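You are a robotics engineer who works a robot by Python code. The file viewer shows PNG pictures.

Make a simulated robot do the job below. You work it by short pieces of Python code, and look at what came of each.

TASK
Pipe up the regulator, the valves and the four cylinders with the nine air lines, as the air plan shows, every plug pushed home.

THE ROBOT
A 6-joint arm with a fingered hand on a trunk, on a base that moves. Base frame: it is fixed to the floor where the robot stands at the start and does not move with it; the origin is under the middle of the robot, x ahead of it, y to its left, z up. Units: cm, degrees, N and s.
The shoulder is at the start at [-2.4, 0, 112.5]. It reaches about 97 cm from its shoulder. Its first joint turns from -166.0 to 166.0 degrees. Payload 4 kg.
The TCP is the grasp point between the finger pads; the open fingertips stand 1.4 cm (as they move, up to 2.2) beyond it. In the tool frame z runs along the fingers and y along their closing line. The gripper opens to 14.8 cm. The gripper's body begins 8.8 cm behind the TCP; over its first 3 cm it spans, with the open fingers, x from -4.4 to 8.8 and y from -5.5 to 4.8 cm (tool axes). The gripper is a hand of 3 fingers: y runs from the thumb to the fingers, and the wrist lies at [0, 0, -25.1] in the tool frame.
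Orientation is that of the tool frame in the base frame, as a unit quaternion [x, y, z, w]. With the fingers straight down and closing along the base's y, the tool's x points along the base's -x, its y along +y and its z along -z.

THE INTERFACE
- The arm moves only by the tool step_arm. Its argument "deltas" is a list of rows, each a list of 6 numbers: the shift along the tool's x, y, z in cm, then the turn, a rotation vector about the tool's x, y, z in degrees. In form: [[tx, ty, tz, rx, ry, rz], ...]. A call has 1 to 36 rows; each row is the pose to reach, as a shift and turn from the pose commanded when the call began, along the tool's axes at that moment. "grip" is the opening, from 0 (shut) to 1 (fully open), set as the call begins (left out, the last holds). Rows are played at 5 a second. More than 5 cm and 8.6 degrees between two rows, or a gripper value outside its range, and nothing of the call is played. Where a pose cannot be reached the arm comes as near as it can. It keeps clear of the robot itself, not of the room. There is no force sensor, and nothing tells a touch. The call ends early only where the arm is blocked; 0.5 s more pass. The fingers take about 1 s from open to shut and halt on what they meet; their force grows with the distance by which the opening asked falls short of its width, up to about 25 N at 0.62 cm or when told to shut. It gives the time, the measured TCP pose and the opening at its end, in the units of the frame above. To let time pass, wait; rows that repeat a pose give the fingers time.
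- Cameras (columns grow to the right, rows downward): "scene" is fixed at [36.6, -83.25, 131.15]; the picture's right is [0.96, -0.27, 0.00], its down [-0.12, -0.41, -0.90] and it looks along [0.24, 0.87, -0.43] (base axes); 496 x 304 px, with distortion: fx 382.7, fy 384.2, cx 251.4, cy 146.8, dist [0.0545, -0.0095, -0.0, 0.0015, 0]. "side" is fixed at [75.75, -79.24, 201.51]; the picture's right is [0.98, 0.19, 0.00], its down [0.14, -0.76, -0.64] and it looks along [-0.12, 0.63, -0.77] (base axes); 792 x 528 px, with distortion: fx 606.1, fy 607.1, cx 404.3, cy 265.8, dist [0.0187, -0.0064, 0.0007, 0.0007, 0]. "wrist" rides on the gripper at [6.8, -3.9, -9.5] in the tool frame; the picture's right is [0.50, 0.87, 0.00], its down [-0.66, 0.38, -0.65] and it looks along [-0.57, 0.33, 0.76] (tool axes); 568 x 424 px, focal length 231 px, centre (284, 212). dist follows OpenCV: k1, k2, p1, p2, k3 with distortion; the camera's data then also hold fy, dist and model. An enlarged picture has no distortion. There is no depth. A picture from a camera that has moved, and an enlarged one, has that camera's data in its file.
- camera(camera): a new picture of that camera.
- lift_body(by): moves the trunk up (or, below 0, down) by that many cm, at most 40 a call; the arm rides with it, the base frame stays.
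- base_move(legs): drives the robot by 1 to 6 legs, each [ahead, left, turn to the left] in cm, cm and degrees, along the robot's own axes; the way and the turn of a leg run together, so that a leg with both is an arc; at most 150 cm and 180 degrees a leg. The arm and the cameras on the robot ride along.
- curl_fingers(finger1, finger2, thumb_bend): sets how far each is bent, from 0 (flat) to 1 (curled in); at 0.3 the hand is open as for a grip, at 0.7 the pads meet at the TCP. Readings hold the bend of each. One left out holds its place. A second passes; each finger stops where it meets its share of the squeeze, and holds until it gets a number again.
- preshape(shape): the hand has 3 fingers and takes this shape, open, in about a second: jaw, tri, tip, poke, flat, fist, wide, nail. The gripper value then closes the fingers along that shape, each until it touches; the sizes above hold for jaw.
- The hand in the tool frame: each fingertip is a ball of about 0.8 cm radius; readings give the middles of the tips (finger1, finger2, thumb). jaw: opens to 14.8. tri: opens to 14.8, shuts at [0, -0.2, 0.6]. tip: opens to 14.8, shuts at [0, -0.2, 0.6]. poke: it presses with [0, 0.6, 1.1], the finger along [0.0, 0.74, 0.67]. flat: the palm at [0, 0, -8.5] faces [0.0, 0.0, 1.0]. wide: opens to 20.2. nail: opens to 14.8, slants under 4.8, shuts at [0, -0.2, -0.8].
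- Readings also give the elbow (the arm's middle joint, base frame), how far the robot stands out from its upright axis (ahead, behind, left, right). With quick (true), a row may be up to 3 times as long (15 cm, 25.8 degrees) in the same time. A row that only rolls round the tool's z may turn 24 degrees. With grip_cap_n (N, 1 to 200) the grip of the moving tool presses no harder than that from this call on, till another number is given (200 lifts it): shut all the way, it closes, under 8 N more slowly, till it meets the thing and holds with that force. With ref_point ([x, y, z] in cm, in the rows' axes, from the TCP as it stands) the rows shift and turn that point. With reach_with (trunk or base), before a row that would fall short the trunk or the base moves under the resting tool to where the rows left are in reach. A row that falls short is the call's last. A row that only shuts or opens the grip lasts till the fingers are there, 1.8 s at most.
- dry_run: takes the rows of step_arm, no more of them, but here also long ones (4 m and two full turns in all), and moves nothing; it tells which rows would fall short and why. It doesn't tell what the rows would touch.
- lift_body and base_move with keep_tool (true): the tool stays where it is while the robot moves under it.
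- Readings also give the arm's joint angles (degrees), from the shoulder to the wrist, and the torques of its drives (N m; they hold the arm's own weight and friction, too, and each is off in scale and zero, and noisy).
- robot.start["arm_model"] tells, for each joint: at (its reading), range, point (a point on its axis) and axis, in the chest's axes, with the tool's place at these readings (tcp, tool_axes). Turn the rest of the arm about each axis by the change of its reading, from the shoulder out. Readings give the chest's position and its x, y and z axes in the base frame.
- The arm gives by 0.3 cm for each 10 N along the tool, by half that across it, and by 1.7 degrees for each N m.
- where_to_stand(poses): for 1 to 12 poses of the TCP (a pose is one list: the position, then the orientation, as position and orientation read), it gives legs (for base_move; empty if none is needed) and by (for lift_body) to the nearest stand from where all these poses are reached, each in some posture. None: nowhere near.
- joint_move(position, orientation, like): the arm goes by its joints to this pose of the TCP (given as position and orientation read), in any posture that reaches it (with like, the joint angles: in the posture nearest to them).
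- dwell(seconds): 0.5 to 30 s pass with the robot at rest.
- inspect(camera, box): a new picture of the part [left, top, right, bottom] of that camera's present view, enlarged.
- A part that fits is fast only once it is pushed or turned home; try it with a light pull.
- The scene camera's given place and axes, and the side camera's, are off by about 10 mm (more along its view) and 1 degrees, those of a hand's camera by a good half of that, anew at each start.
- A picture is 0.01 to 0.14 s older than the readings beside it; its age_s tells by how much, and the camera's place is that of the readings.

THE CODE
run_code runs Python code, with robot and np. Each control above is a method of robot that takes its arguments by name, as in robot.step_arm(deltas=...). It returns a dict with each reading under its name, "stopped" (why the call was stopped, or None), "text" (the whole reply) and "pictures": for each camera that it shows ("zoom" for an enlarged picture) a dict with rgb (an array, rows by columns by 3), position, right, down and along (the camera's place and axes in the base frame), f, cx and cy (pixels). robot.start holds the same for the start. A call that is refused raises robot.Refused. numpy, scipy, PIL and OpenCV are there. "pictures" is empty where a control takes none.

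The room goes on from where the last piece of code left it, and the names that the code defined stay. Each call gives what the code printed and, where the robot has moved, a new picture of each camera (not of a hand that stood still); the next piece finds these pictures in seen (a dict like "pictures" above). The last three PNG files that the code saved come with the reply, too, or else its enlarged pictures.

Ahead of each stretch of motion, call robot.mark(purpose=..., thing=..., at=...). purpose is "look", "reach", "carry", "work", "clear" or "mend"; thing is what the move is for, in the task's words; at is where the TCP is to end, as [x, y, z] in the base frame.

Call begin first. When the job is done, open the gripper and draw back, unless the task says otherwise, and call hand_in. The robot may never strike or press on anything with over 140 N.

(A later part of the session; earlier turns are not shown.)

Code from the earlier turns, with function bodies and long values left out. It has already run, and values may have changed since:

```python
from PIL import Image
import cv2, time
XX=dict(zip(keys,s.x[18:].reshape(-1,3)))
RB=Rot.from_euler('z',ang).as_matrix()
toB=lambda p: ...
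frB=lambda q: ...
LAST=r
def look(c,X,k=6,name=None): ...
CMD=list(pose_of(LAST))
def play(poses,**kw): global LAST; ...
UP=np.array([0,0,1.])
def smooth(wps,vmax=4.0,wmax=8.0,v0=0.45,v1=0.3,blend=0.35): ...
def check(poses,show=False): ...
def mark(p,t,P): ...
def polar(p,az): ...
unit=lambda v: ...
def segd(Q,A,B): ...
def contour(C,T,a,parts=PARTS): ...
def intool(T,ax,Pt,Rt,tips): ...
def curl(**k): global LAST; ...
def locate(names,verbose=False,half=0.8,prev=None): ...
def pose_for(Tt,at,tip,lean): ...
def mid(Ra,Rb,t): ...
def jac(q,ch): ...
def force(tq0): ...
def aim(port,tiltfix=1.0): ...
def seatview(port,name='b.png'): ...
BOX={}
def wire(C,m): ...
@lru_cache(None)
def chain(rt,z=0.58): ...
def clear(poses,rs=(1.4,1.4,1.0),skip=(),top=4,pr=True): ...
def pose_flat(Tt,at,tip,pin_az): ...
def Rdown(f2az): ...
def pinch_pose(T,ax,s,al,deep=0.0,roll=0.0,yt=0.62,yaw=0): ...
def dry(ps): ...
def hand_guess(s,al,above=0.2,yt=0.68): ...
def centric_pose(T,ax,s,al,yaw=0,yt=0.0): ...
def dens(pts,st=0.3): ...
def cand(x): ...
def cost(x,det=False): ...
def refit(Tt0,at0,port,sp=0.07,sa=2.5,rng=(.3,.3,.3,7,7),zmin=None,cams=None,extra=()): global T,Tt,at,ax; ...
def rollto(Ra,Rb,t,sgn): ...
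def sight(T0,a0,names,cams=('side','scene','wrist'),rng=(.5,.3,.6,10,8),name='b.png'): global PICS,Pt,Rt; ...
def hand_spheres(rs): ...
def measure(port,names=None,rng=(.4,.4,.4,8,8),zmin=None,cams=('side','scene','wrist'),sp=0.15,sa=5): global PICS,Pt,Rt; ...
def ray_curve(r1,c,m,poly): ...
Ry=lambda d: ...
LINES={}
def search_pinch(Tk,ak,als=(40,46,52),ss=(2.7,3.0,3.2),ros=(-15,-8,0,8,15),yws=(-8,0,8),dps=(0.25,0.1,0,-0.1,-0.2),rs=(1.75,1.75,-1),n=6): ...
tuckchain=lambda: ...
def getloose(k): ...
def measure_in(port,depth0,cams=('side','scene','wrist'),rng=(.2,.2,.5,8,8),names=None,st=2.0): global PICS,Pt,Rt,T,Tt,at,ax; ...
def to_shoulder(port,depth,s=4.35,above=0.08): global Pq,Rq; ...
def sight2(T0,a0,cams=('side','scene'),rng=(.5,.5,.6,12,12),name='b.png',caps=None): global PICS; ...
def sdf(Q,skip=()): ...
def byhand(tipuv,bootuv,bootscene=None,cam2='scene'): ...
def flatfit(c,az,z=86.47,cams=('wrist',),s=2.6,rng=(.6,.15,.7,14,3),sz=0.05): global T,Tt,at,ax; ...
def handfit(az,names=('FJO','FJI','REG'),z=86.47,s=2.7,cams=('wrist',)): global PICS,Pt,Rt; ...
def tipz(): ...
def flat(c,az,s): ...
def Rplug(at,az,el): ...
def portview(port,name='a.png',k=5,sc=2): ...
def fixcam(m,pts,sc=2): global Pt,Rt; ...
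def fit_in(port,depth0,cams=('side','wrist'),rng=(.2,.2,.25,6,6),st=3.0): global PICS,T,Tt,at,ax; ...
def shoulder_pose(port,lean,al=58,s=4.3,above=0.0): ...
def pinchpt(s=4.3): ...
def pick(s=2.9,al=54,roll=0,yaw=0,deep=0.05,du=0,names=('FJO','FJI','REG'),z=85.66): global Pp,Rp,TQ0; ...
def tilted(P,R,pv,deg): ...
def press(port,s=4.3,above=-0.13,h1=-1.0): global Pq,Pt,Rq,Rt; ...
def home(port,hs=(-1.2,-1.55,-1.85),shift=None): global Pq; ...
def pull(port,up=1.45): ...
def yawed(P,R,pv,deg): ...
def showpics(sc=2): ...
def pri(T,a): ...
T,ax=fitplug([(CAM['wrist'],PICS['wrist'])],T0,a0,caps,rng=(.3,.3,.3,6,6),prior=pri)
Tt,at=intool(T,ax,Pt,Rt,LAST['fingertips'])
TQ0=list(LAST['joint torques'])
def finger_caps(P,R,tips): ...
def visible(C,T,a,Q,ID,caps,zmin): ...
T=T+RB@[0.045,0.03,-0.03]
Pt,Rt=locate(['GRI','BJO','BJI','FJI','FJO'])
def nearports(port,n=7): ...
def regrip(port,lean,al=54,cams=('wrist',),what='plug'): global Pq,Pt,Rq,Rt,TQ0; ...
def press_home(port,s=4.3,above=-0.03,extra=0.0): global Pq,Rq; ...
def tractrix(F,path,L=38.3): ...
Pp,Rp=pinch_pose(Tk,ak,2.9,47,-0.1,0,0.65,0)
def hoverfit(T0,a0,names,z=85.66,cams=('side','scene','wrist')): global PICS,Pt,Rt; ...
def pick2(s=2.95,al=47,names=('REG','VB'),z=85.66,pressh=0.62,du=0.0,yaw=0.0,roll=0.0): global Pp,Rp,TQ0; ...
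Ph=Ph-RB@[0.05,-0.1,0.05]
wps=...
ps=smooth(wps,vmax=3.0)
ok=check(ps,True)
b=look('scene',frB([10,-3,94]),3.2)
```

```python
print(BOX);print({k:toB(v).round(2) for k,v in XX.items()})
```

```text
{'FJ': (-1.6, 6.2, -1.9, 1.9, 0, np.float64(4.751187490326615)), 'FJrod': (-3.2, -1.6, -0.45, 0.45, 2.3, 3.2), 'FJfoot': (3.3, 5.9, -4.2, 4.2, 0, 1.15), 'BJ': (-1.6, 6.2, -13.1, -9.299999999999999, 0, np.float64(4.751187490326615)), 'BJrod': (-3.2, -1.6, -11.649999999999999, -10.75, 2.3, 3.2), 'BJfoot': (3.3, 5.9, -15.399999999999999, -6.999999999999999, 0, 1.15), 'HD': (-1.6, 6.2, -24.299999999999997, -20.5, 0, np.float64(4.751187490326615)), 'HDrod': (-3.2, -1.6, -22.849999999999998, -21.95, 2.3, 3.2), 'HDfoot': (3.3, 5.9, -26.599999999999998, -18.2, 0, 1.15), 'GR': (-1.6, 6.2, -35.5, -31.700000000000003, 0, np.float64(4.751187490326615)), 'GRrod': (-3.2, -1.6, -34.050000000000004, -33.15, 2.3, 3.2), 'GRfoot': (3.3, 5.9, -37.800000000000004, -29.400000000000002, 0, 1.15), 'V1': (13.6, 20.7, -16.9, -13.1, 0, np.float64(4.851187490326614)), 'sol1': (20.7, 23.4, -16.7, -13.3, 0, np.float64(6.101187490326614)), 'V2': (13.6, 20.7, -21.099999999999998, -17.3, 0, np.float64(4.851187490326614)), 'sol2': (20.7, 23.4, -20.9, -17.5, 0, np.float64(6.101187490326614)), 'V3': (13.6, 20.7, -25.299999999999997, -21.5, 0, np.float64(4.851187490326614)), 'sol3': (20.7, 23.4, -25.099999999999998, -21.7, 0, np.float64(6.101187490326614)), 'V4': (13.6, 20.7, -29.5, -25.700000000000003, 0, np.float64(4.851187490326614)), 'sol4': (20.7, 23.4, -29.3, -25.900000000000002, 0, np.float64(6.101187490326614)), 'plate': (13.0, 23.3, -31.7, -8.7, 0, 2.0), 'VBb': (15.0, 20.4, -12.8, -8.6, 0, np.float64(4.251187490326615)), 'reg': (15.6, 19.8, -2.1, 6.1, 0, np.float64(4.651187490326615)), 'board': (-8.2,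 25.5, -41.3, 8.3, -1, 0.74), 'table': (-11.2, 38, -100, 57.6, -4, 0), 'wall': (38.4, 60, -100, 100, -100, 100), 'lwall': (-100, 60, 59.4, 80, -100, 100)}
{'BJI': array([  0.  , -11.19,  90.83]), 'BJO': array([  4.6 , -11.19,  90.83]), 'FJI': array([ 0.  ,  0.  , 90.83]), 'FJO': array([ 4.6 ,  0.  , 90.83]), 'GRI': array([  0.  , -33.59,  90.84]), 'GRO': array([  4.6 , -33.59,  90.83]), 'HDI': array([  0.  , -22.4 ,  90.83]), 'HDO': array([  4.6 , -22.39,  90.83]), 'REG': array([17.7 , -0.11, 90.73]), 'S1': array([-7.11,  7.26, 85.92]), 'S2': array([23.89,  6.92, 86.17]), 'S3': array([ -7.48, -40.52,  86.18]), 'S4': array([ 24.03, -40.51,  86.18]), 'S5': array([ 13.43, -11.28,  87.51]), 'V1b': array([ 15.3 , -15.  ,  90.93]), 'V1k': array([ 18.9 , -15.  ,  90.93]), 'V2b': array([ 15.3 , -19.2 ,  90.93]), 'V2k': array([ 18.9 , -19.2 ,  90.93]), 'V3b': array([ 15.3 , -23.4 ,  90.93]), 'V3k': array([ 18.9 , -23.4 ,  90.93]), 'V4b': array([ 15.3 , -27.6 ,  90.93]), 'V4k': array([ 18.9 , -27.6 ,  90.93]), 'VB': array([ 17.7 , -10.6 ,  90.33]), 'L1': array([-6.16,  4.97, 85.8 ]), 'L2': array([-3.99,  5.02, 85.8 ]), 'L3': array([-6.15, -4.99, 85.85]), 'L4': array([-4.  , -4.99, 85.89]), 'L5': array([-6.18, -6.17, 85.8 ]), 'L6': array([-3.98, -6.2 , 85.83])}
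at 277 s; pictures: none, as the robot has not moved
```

```python
X=frB([12,0,92])
m=look('side',X,2.5,'a.png');m2=look('scene',X,2.5,'b.png')
r=robot.camera(camera='wrist');Image.fromarray(r['pictures']['wrist']['rgb']).resize((1136,848),Image.BICUBIC).save('c.png')
print(toB(CMD[0]),LAST['joint angles'],Tt,at)
```

```text
[ 14.  -12.  100.5] [-5.6, 16.2, 0.0, 115.1, -52.9, 38.1, 104.2] [-0.211 -1.797  2.772] [ 0.051  0.761 -0.647]
at 277 s; pictures: a.png, b.png, c.png
```

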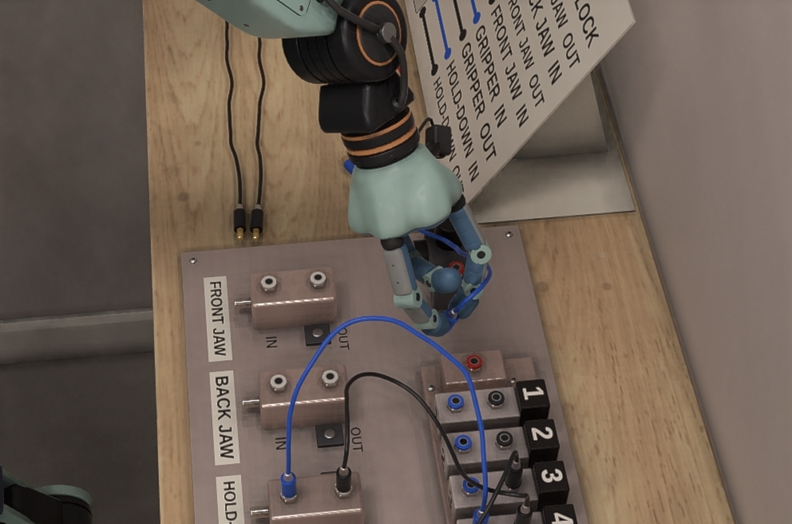

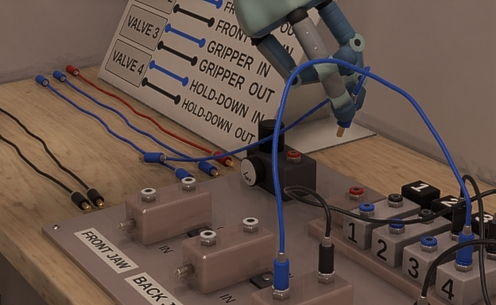

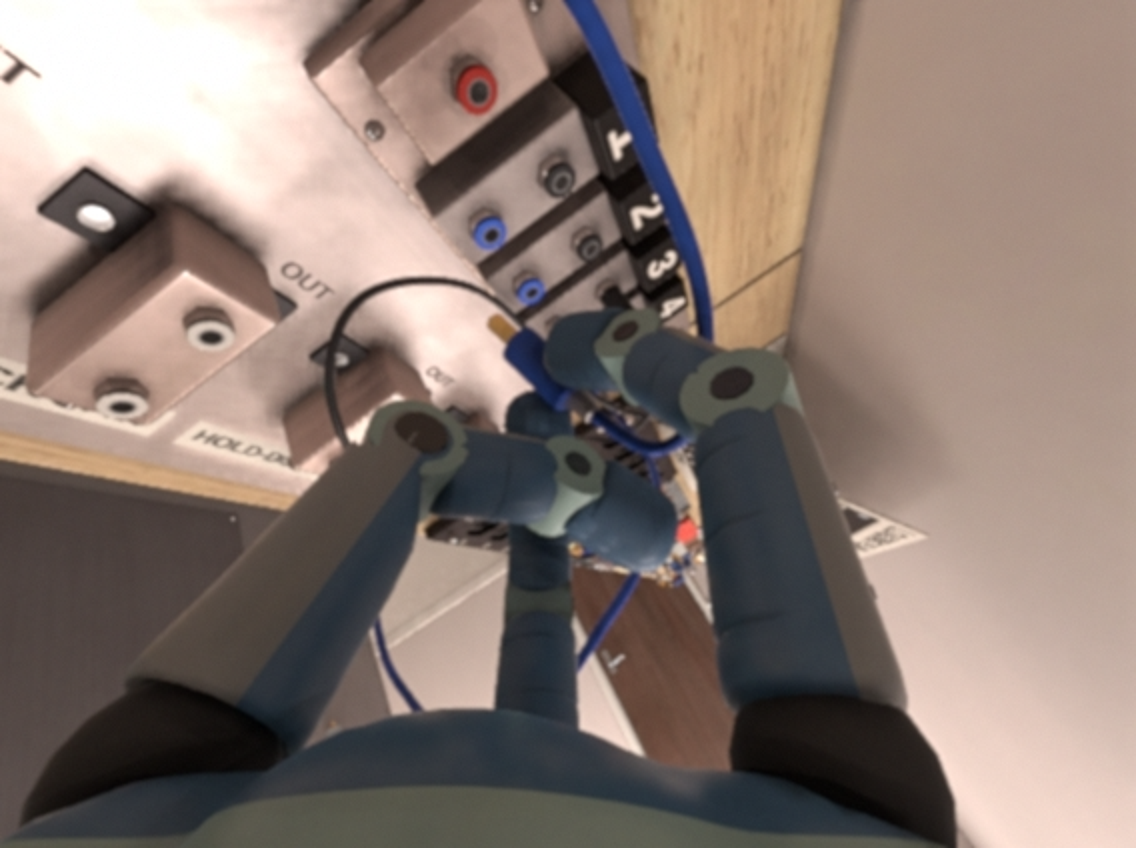

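```python
X=frB([15,4,90])
ms=look('side',X,5,'a.png');mc=look('scene',X,5);Image.fromarray(cv2.resize((255*(mc['rgb']/255.)**0.7).astype('u1'),None,fx=2,fy=2,interpolation=cv2.INTER_CUBIC)).save('b.png')
```

```text
at 277 s; pictures: a.png, b.png
```

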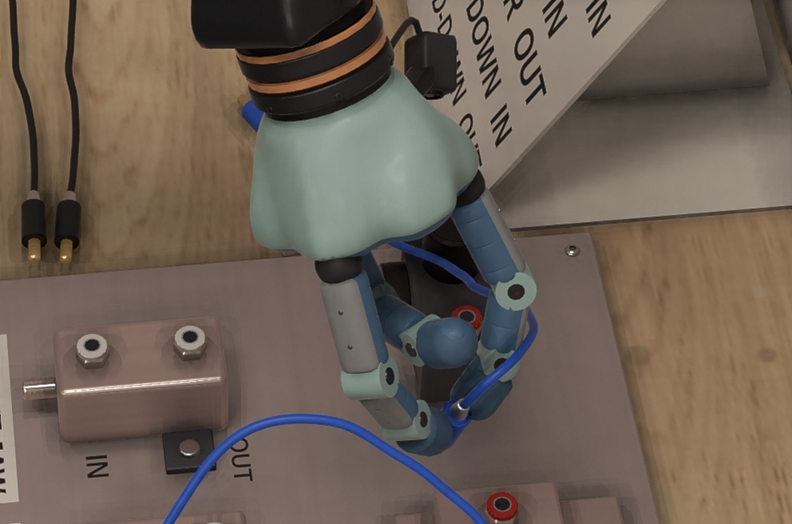

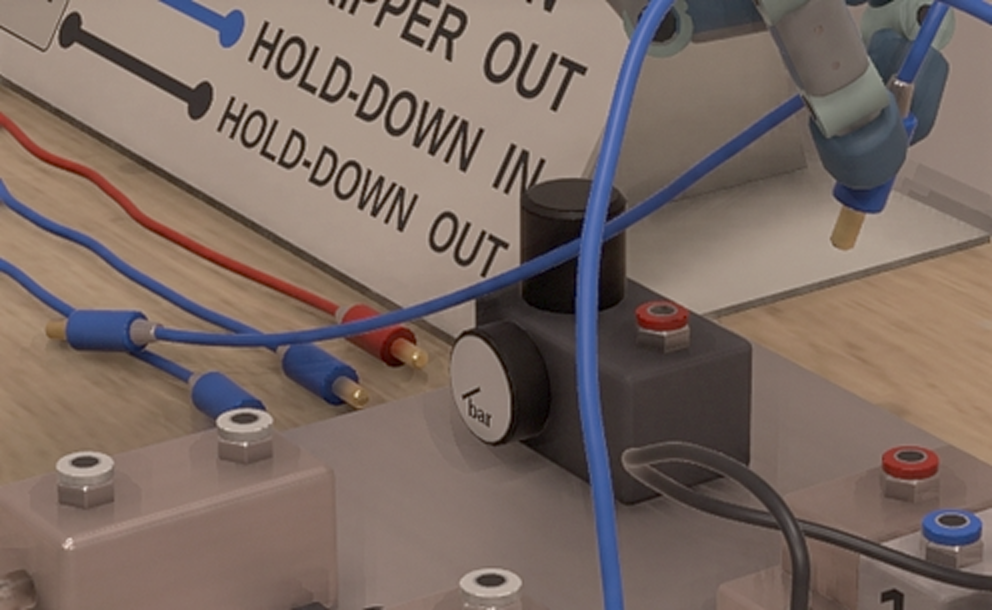

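```python
Ph,Rh=pose_for(Tt,at,XX['V3b']+1.2*UP,120);Ph=Ph-RB@[.05,-.1,.05]
wps=[(frB([14.8,-20,97.5]),Rplug(at,-60,88)),(Ph,Rh)]
ps=smooth(wps,vmax=3);print(check(ps));clear(ps,(1.9,1.9,-1),top=6);print(toB(Ph))
for p,r in ps: print(toB(p).round(1),toB(p+r@Tt).round(1))
for k,L in LINES.items(): print(k,L[::8].round(1).tolist())
```

```text
rows 6 ik err 0.00 min [ -5.  17.   0. 116. -98.  37. 110.] max [  2.  27.   0. 121. -59.  41. 151.] end [  2.  27.   0. 121. -98.  41. 151.]
True
clear: f2dT-linek1 0.42 @5 | palm-lineb2 0.57 @3 | f1d-linek4 0.98 @5 | f1dT-plugV3k 1.23 @5 | f2dT-plugV4b 2.67 @5 | f2dT-portV3b 3.87 @5
[ 14.856 -22.433  95.255]
[ 14.1 -13.4 100. ] [ 14.  -13.6  96.7]
[ 14.4 -15.8  99.1] [ 14.4 -16.2  95.8]
[ 14.6 -18.4  98.1] [ 14.9 -19.   94.8]
[ 14.8 -20.5  97. ] [ 15.1 -21.2  93.8]
[ 14.8 -21.7  95.9] [ 15.2 -22.6  92.7]
[ 14.9 -22.4  95.3] [ 15.3 -23.3  92.1]
k1 [[18.9, -27.6, 94.1], [17.7, -27.9, 96.8], [15.2, -26.6, 95.8], [14.2, -24.2, 93.9], [13.8, -21.4, 92.5], [13.4, -18.3, 91.5], [12.3, -15.3, 91.6], [9.9, -13.6, 92.9], [7.2, -13.6, 94.5], [5.5, -15.8, 95.9], [5.1, -19.0, 96.7], [4.6, -21.9, 95.6]]
b2 [[15.3, -27.6, 94.1], [15.3, -26.8, 97.2], [15.3, -25.3, 100.0], [14.9, -23.4, 102.6], [14.0, -21.3, 104.9], [12.2, -19.2, 106.5], [9.4, -17.5, 107.1], [6.4, -16.9, 106.5], [3.7, -17.6, 104.7], [1.8, -19.0, 102.4], [0.7, -20.6, 99.8], [0.2, -21.8, 97.0]]
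k4 [[18.9, -23.4, 94.1], [18.2, -24.1, 97.1], [17.1, -26.3, 99.0], [15.7, -29.1, 100.3], [14.5, -31.7, 101.3], [13.2, -34.5, 101.9], [11.6, -37.8, 102.0], [10.0, -40.7, 101.3], [8.5, -40.0, 100.0], [6.9, -36.9, 98.4], [5.2, -34.4, 97.0], [4.6, -33.6, 94.2]]
at 277 s; pictures: none, as the robot has not moved
```

```python
mark('carry','first plug of the blue line to valve 3, blue port',Ph)
play(ps);TQ0=list(LAST['joint torques'])
measure('V3b',sp=.35,sa=10,rng=(.7,.7,.5,14,14))
portview('V3b')
```

```text
t 278.5 stopped None TCP(B) [ 14.94  -22.403  95.18 ] err [ 0.084  0.03  -0.075] [0.182 0.105 0.096] gap 3.42
  tips [[1.23, 0.35, 0.47], [-1.13, 0.38, 0.53], [-0.03, 2.66, -3.68]] q [1.6, 26.8, 0.0, 120.5, -97.2, 40.6, 150.2] tq [0.92, -16.92, -0.4, -5.81, -0.24, 0.51, 0.07]
seen ['V3b', 'V2b', 'V2k', 'V1b']
pnp 4 maxerr 0.30 bad []
true-cmd [ 0.103 -0.052  0.124] [0.233 0.063 0.044]
fit x [ 0.023 -0.022 -0.004 -0.471  0.842] score [0.33, 0.29, 0.35] n [43, 63, 54] tip(B) [ 15.311 -23.303  92.202] axis(B) [ 0.016 -0.012  1.   ]
tip in tool [-0.231 -1.83   2.737] axis [ 0.06   0.77  -0.635] alpha 50.546302566316996
  s 3.21 dist 1.32 x 1.27 above 0.36
  s 3.05 dist 1.12 x -1.08 above 0.29
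  s 7.55 dist 2.11 x -0.25 above 2.09
moved in hand [-0.02  -0.033 -0.035] 0.9647711616984492  tip-port [0.011 0.095 1.267] tilt [ 0.905 -0.703]
at 278 s; pictures: scene, wrist, side, b.png, a.png
```

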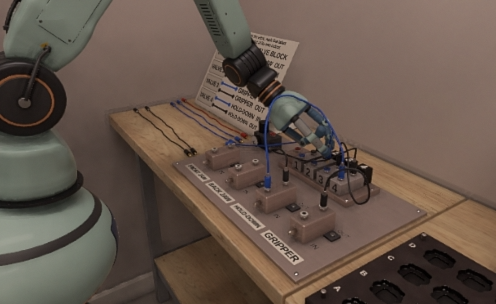

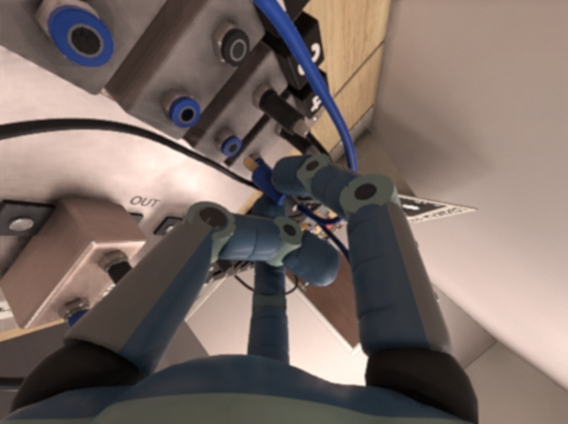

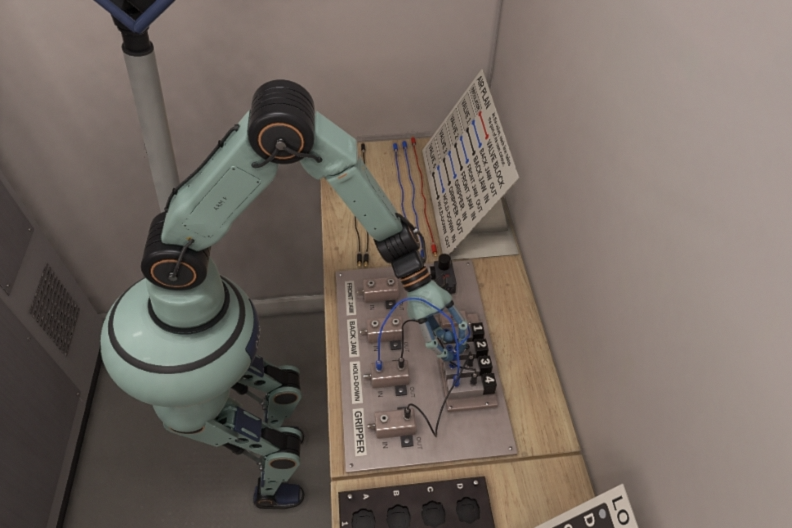

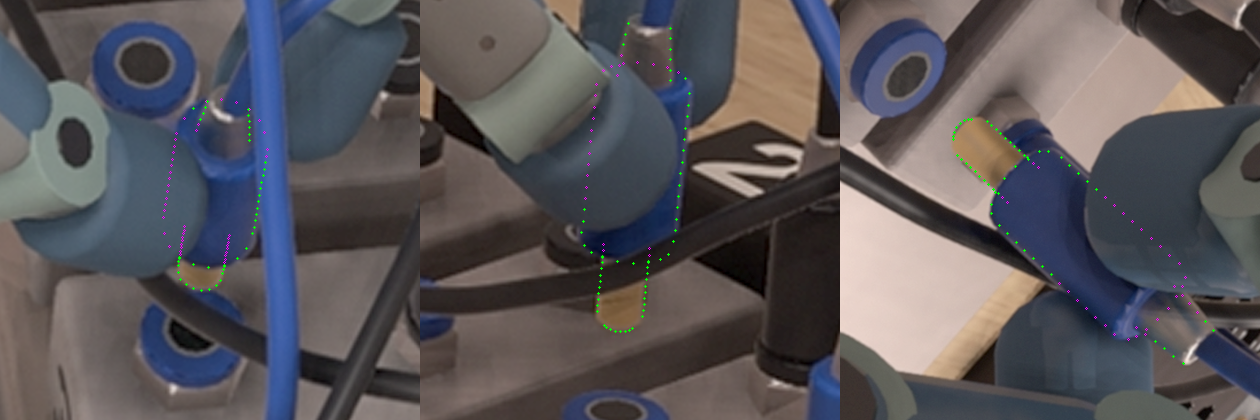

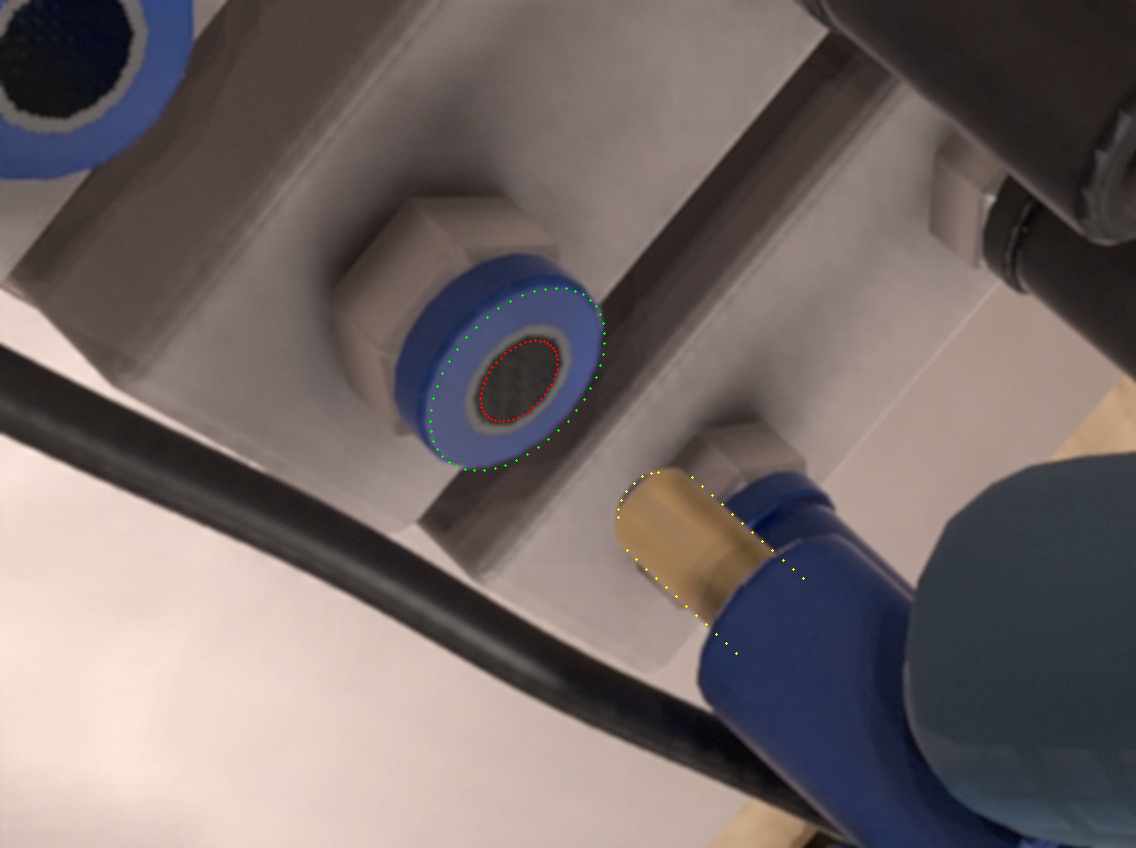

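```python
Pi,Ri=aim('V3b');mark('work','first plug of the blue line: push into valve 3, blue port',Pi-0.85*UP)
play([(Pi+UP*h,Ri) for h in (0.7,0.3)]);print(force(TQ0))
measure('V3b',sp=.1,sa=3,rng=(.3,.3,.3,6,6));portview('V3b')
```

```text
t 279.1 stopped None TCP(B) [ 14.872 -22.591  94.35 ] err [ 0.075 -0.101  0.08 ] [ 0.127 -0.24  -0.024] gap 3.37
  tips [[1.23, 0.35, 0.47], [-1.13, 0.38, 0.53], [-0.03, 2.66, -3.68]] q [1.5, 28.4, 0.0, 121.2, -101.3, 42.0, 155.3] tq [0.01, -17.6, -0.4, -5.08, -0.37, 0.63, 0.13]
[ 1.748 -2.231 -2.494]
seen ['V3b', 'V2b', 'V2k', 'V1b']
pnp 4 maxerr 0.42 bad []
true-cmd [ 0.16  -0.145  0.161] [ 0.107 -0.266  0.029]
fit x [ 0.001 -0.003  0.007  0.165  0.491] score [0.29, 0.39, 0.35] n [43, 63, 54] tip(B) [ 15.362 -23.503  91.28 ] axis(B) [0.003 0.005 1.   ]
tip in tool [-0.244 -1.826  2.729] axis [ 0.069  0.77  -0.634] alpha 50.65462033489251
  s 3.21 dist 1.31 x 1.25 above 0.36
  s 3.03 dist 1.14 x -1.09 above 0.30
  s 7.53 dist 2.12 x -0.30 above 2.09
moved in hand [-0.013  0.004 -0.008] 0.517995876989621  tip-port [ 0.062 -0.105  0.345] tilt [0.162 0.29 ]
at 279 s; pictures: scene, wrist, side, b.png, a.png
```

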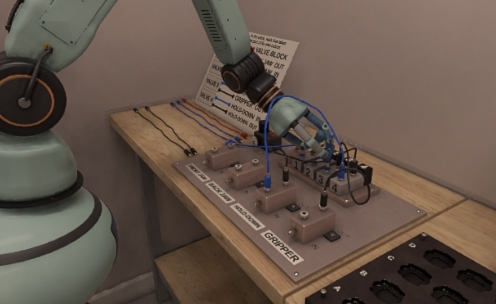

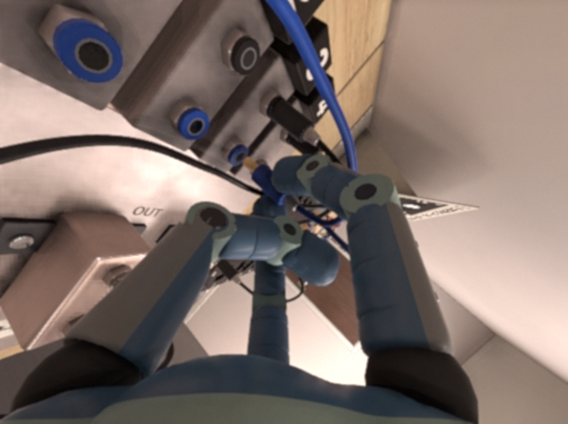

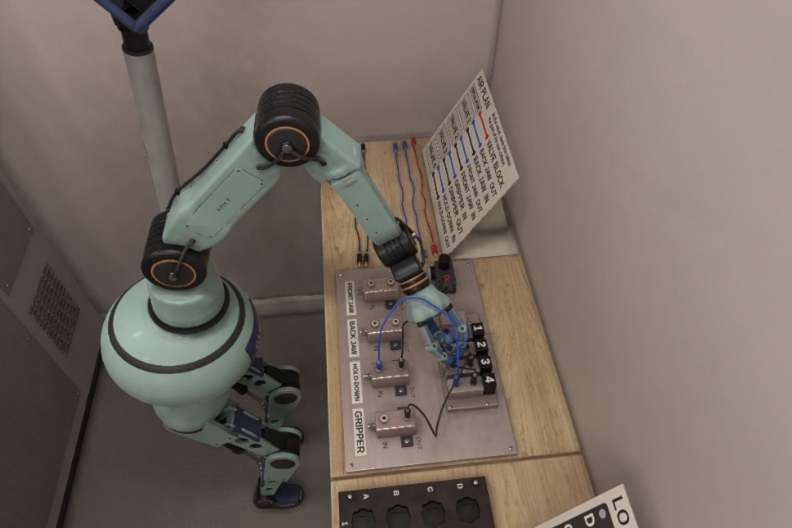

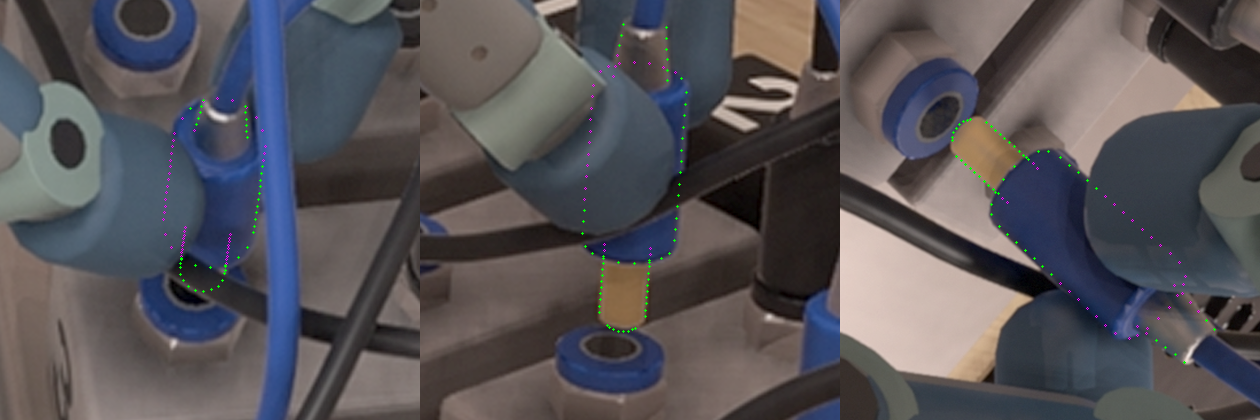

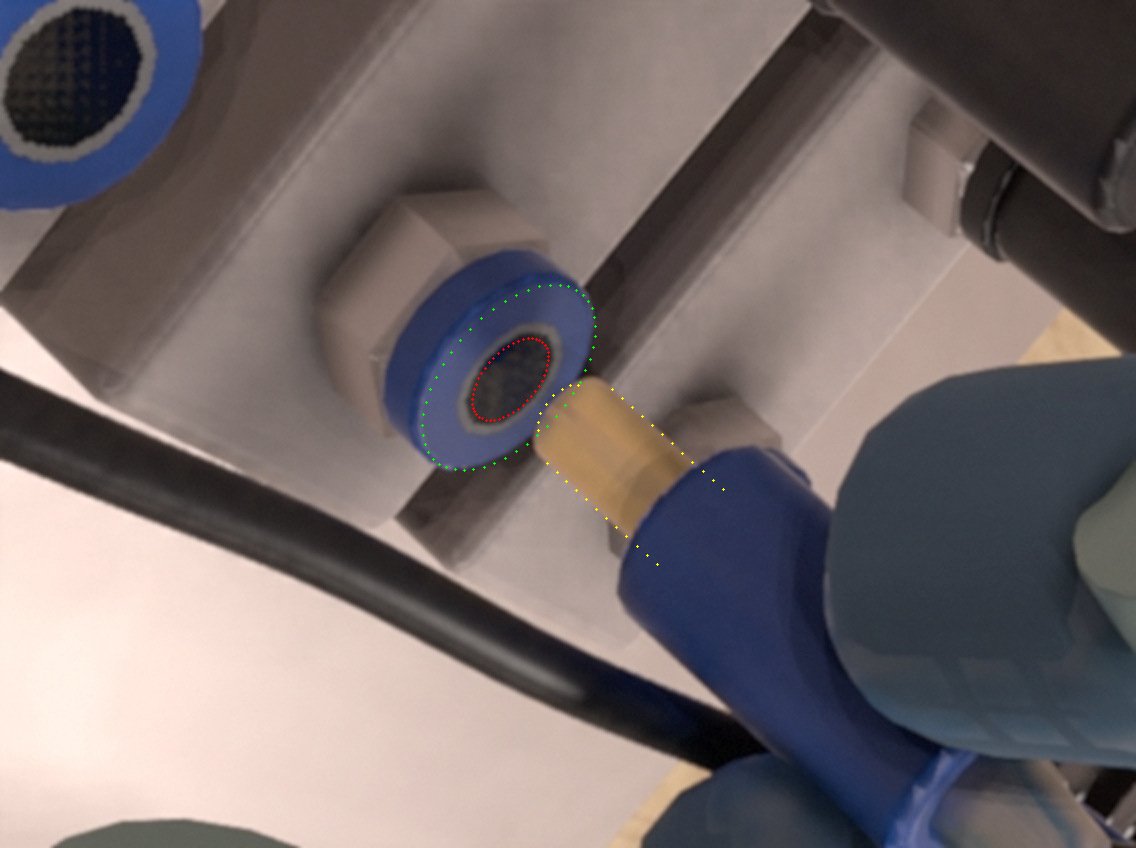

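```python
Pi,Ri=aim('V3b',0.0)
play([(Pi+UP*h,Ri) for h in (0.2,-0.15)]);print(force(TQ0))
measure('V3b',sp=.1,sa=3,rng=(.3,.3,.3,6,6),zmin=XX['V3b'][2]+.08);portview('V3b')
```

```text
t 280.1 stopped None TCP(B) [ 14.838 -22.361  93.86 ] err [0.104 0.024 0.086] [ 0.127 -0.24  -0.024] gap 3.4
  tips [[1.11, 0.29, 0.38], [-1.15, 0.52, 0.51], [-0.03, 2.66, -3.68]] q [1.2, 29.0, 0.0, 121.3, -101.8, 42.3, 156.3] tq [0.48, -17.94, -0.22, -5.49, -0.33, 0.46, 0.04]
[ 0.835 -1.663 -1.415]
seen ['V2b', 'V2k', 'V1b']
pnp 3 maxerr 0.22 bad []
true-cmd [ 0.128 -0.058  0.168] [ 0.125 -0.272  0.038]
fit x [-0.056  0.013 -0.002  0.406  0.117] score [0.29, 0.38, 0.37] n [37, 53, 43] tip(B) [ 15.279 -23.374  90.791] axis(B) [0.005 0.012 1.   ]
tip in tool [-0.265 -1.787  2.777] axis [ 0.074  0.767 -0.638] alpha 50.366812520686885
  s 3.22 dist 1.25 x 1.14 above 0.51
  s 3.15 dist 1.15 x -1.12 above 0.27
  s 7.55 dist 2.14 x -0.32 above 2.11
moved in hand [-0.021  0.039  0.048] 0.42284825053778513  tip-port [-0.021  0.024 -0.144] tilt [0.273 0.678]
at 280 s; pictures: scene, wrist, side, b.png, a.png
```

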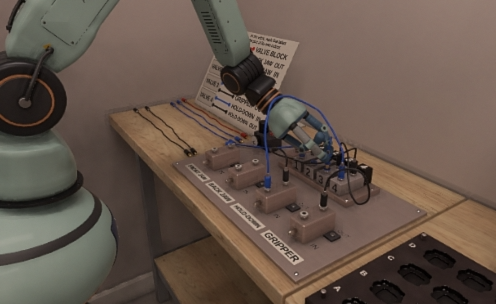

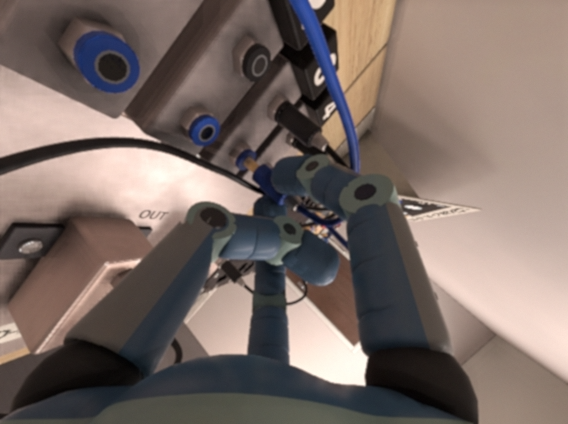

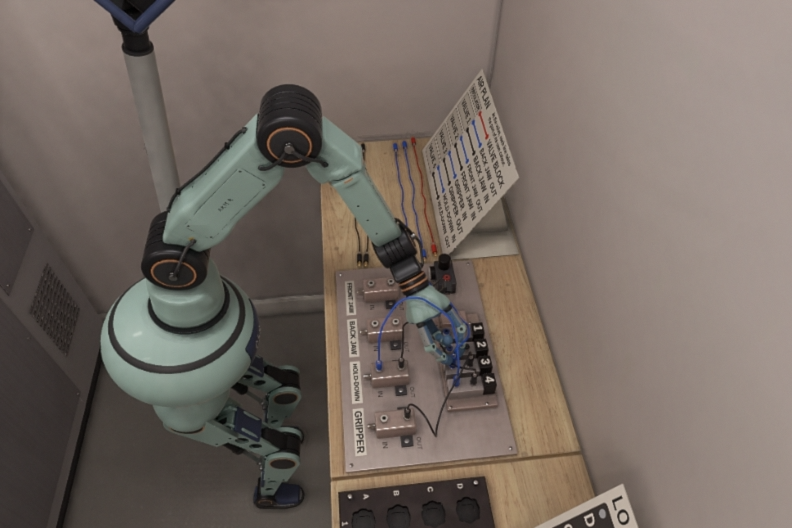

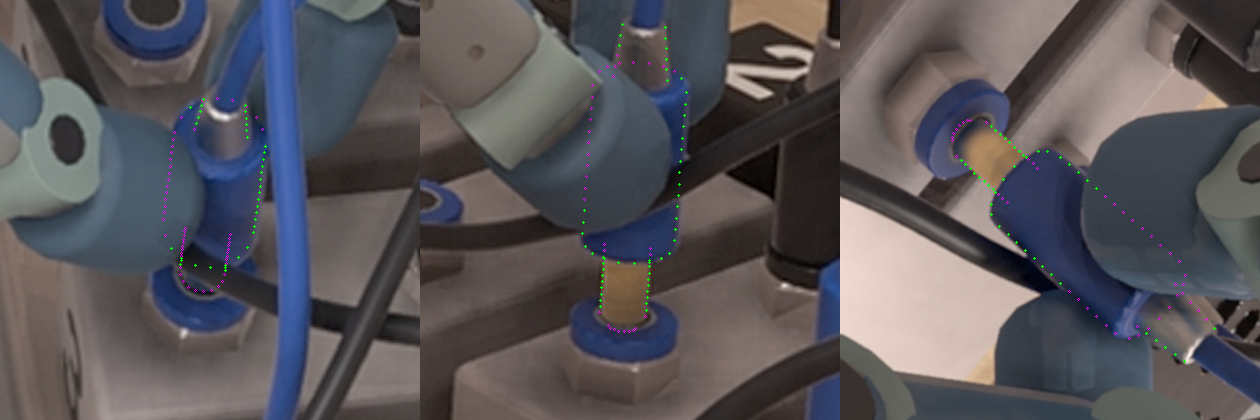

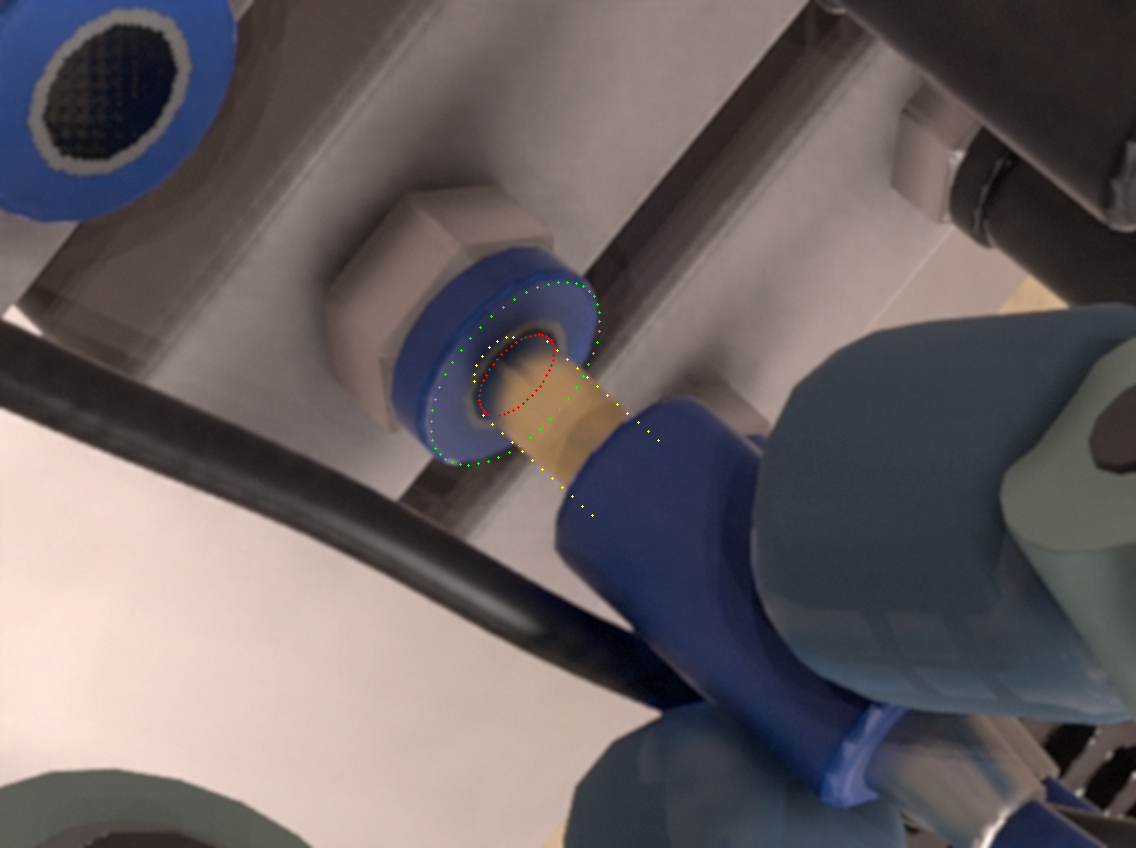

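```python
play([(Pi+UP*h,Ri) for h in (-0.45,-0.7,-0.85)]);print(force(TQ0))
Pt,Rt=locate(nearports('V3b'));fit_in('V3b',0.55,cams=('scene','wrist'))
```

```text
t 281.2 stopped None TCP(B) [ 14.735 -22.424  93.34 ] err [ 0.001 -0.038  0.266] [ 0.135 -0.343  0.021] gap 3.35
  tips [[1.11, 0.33, 0.39], [-1.12, 0.61, 0.56], [-0.03, 2.66, -3.68]] q [1.2, 29.9, 0.0, 121.2, -102.9, 42.5, 157.6] tq [0.53, -15.1, -0.45, -4.52, 0.08, -0.03, 0.14]
[ 1.296 -0.81   2.563]
seen ['V2b', 'V2k', 'V1b']
pnp 3 maxerr 0.30 bad []
true-cmd [ 0.153 -0.072  0.309] [ 0.029 -0.371  0.11 ]
fit x [-0.008  0.014 -0.043 -1.382  0.664] score [0.33, 0.41] n [45, 35] tip(B) [ 15.3   -23.376  90.342] axis(B) [ 0.012 -0.024  1.   ]
tip in tool [-0.26  -1.715  2.693] axis [ 0.064  0.79  -0.609] alpha 52.46944668728302
  s 3.11 dist 1.31 x 1.17 above 0.57
  s 3.08 dist 1.09 x -1.06 above 0.27
  s 7.36 dist 2.39 x -0.24 above 2.37
tip-port [ 0.     0.021 -0.592] tilt [ 0.664 -1.382]
at 281 s; pictures: scene, wrist, side, b.png
```

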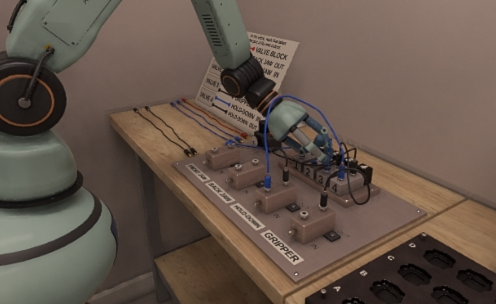

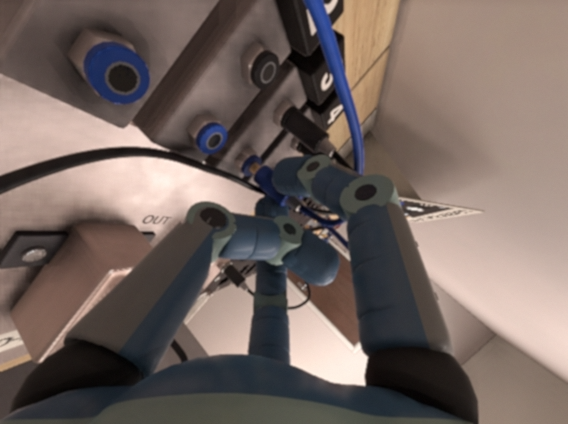

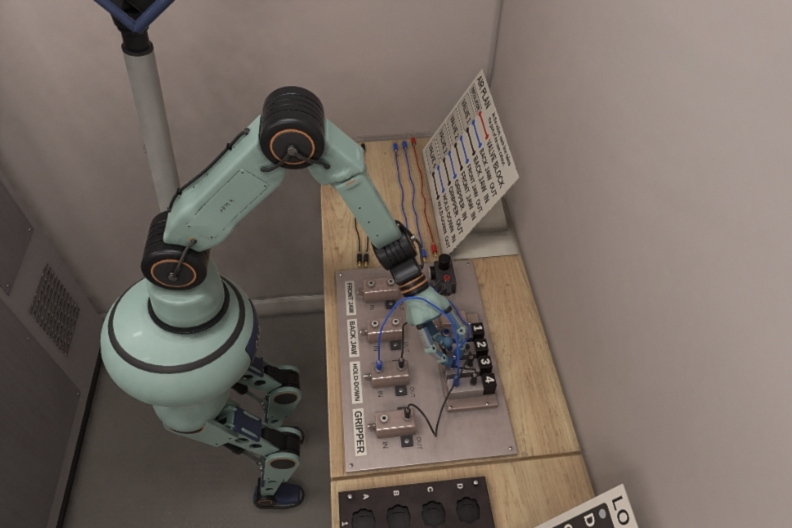

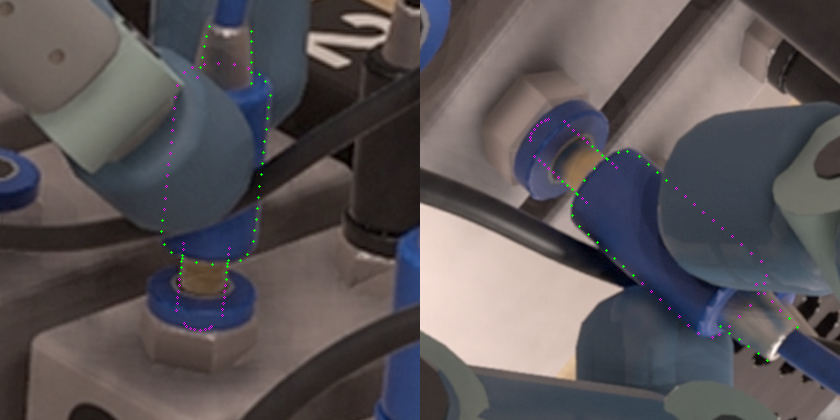

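```python
regrip('V3b',120,54,('scene','wrist'),'first plug of the blue line')
```

```text
rows 3 ik err 0.00 min [   1.   30.    0.  121. -104.   44.  154.] max [   1.   30.    0.  121. -103.   46.  156.] end [   1.   30.    0.  121. -104.   46.  154.]
clear: f1d-plugV3k 0.88 @2 | f2dT-plugV4b 2.17 @2 | f1dT-portV3k 2.68 @0
t 282.2 None bend [0.64, 0.64, 0.98] tips [[1.68, 0.89, 0.57], [-1.68, 0.97, 0.59], [0.01, 2.63, -3.51]] err [-0.018 -0.033  0.066] tq [0.23, -17.81, 0.25, -5.23, -0.33, 0.58, 0.06]
t 283.5 stopped None TCP(B) [ 14.838 -22.978  94.5  ] err [-0.061 -0.088  0.01 ] [-0.043  0.188 -0.191] gap 3.27
  tips [[1.66, 0.86, 0.58], [-1.78, 0.88, 0.63], [0.01, 2.63, -3.51]] q [0.8, 29.7, 0.0, 121.2, -103.2, 45.7, 153.6] tq [0.06, -17.75, -0.32, -5.76, -0.36, 0.74, 0.12]
seen ['V2b', 'V2k', 'V1b']
pnp 3 maxerr 0.15 bad []
true-cmd [ 0.102 -0.138  0.016] [ 0.037  0.189 -0.188]
fit x [ 0.027  0.061 -0.002  1.624  3.741] score [0.37, 0.36] n [35, 58] tip(B) [ 15.282 -23.405  90.343] axis(B) [0.065 0.028 0.997]
tip in tool [ 0.068 -3.086  2.831] axis [ 0.068  0.81  -0.582] alpha 54.42049293698135
  s 4.62 dist 1.36 x 1.28 above -0.47
  s 4.37 dist 2.21 x -2.15 above -0.52
  s 8.32 dist 1.92 x -0.62 above 1.81
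tip-port [-0.018 -0.007 -0.591] tilt [3.732 1.62 ]
pinch point: s 4.30 above -0.23 side -0.36
at 288 s; pictures: scene, wrist, side, b.png
```

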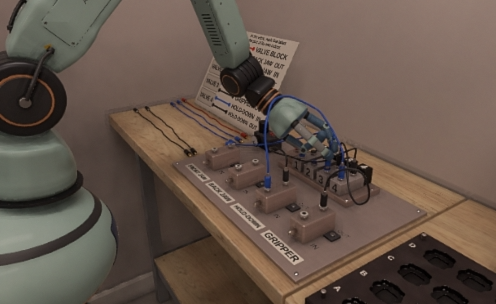

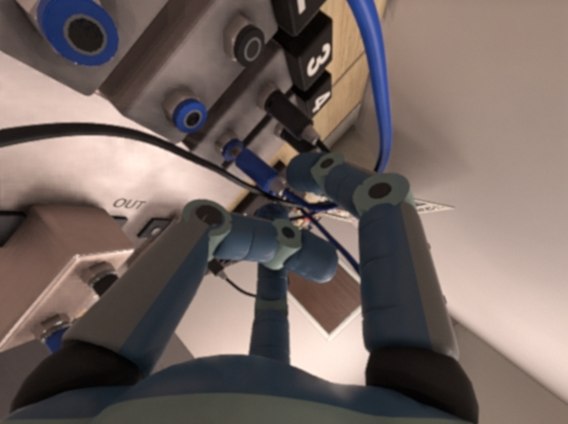

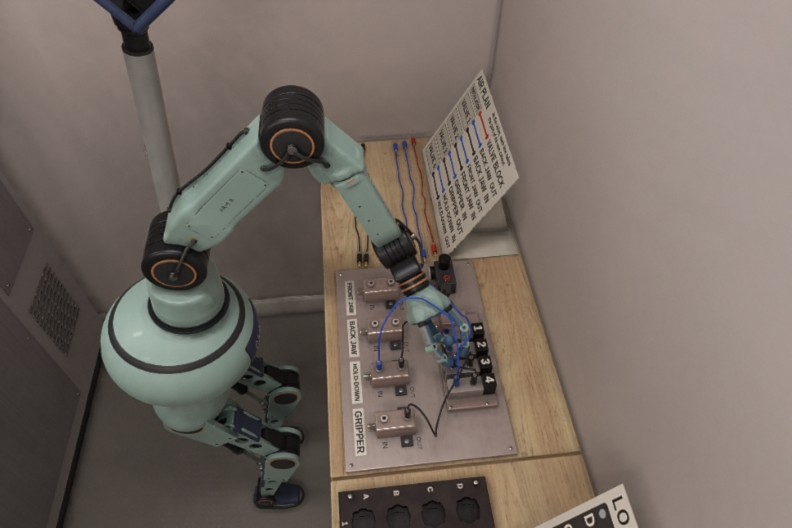

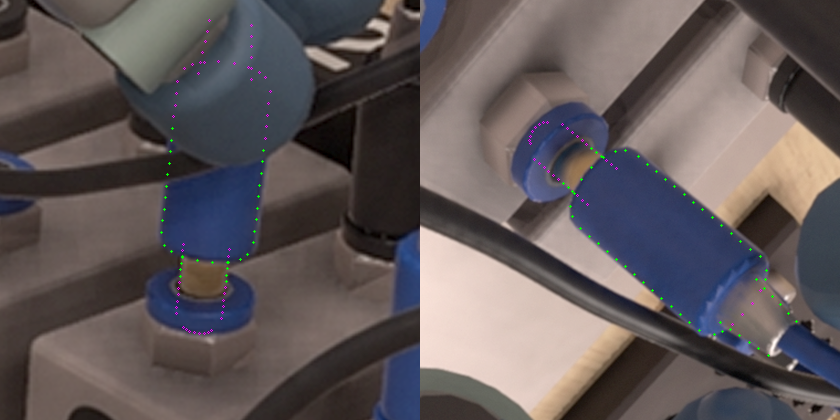

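```python
X=XX['V3b']+3*UP
PICS={c:look(c,X,6 if c!='wrist' else 3) for c in ('side','scene','wrist')};showpics()
print([toB(Pt+Rt@np.array(t)).round(2) for t in LAST['fingertips']])
```

```text
[array([ 16.93, -23.05,  94.85]), array([ 13.97, -24.8 ,  94.85]), array([ 14.38, -21.9 ,  98.7 ])]
at 292 s; pictures: a.png, b.png, c.png
```

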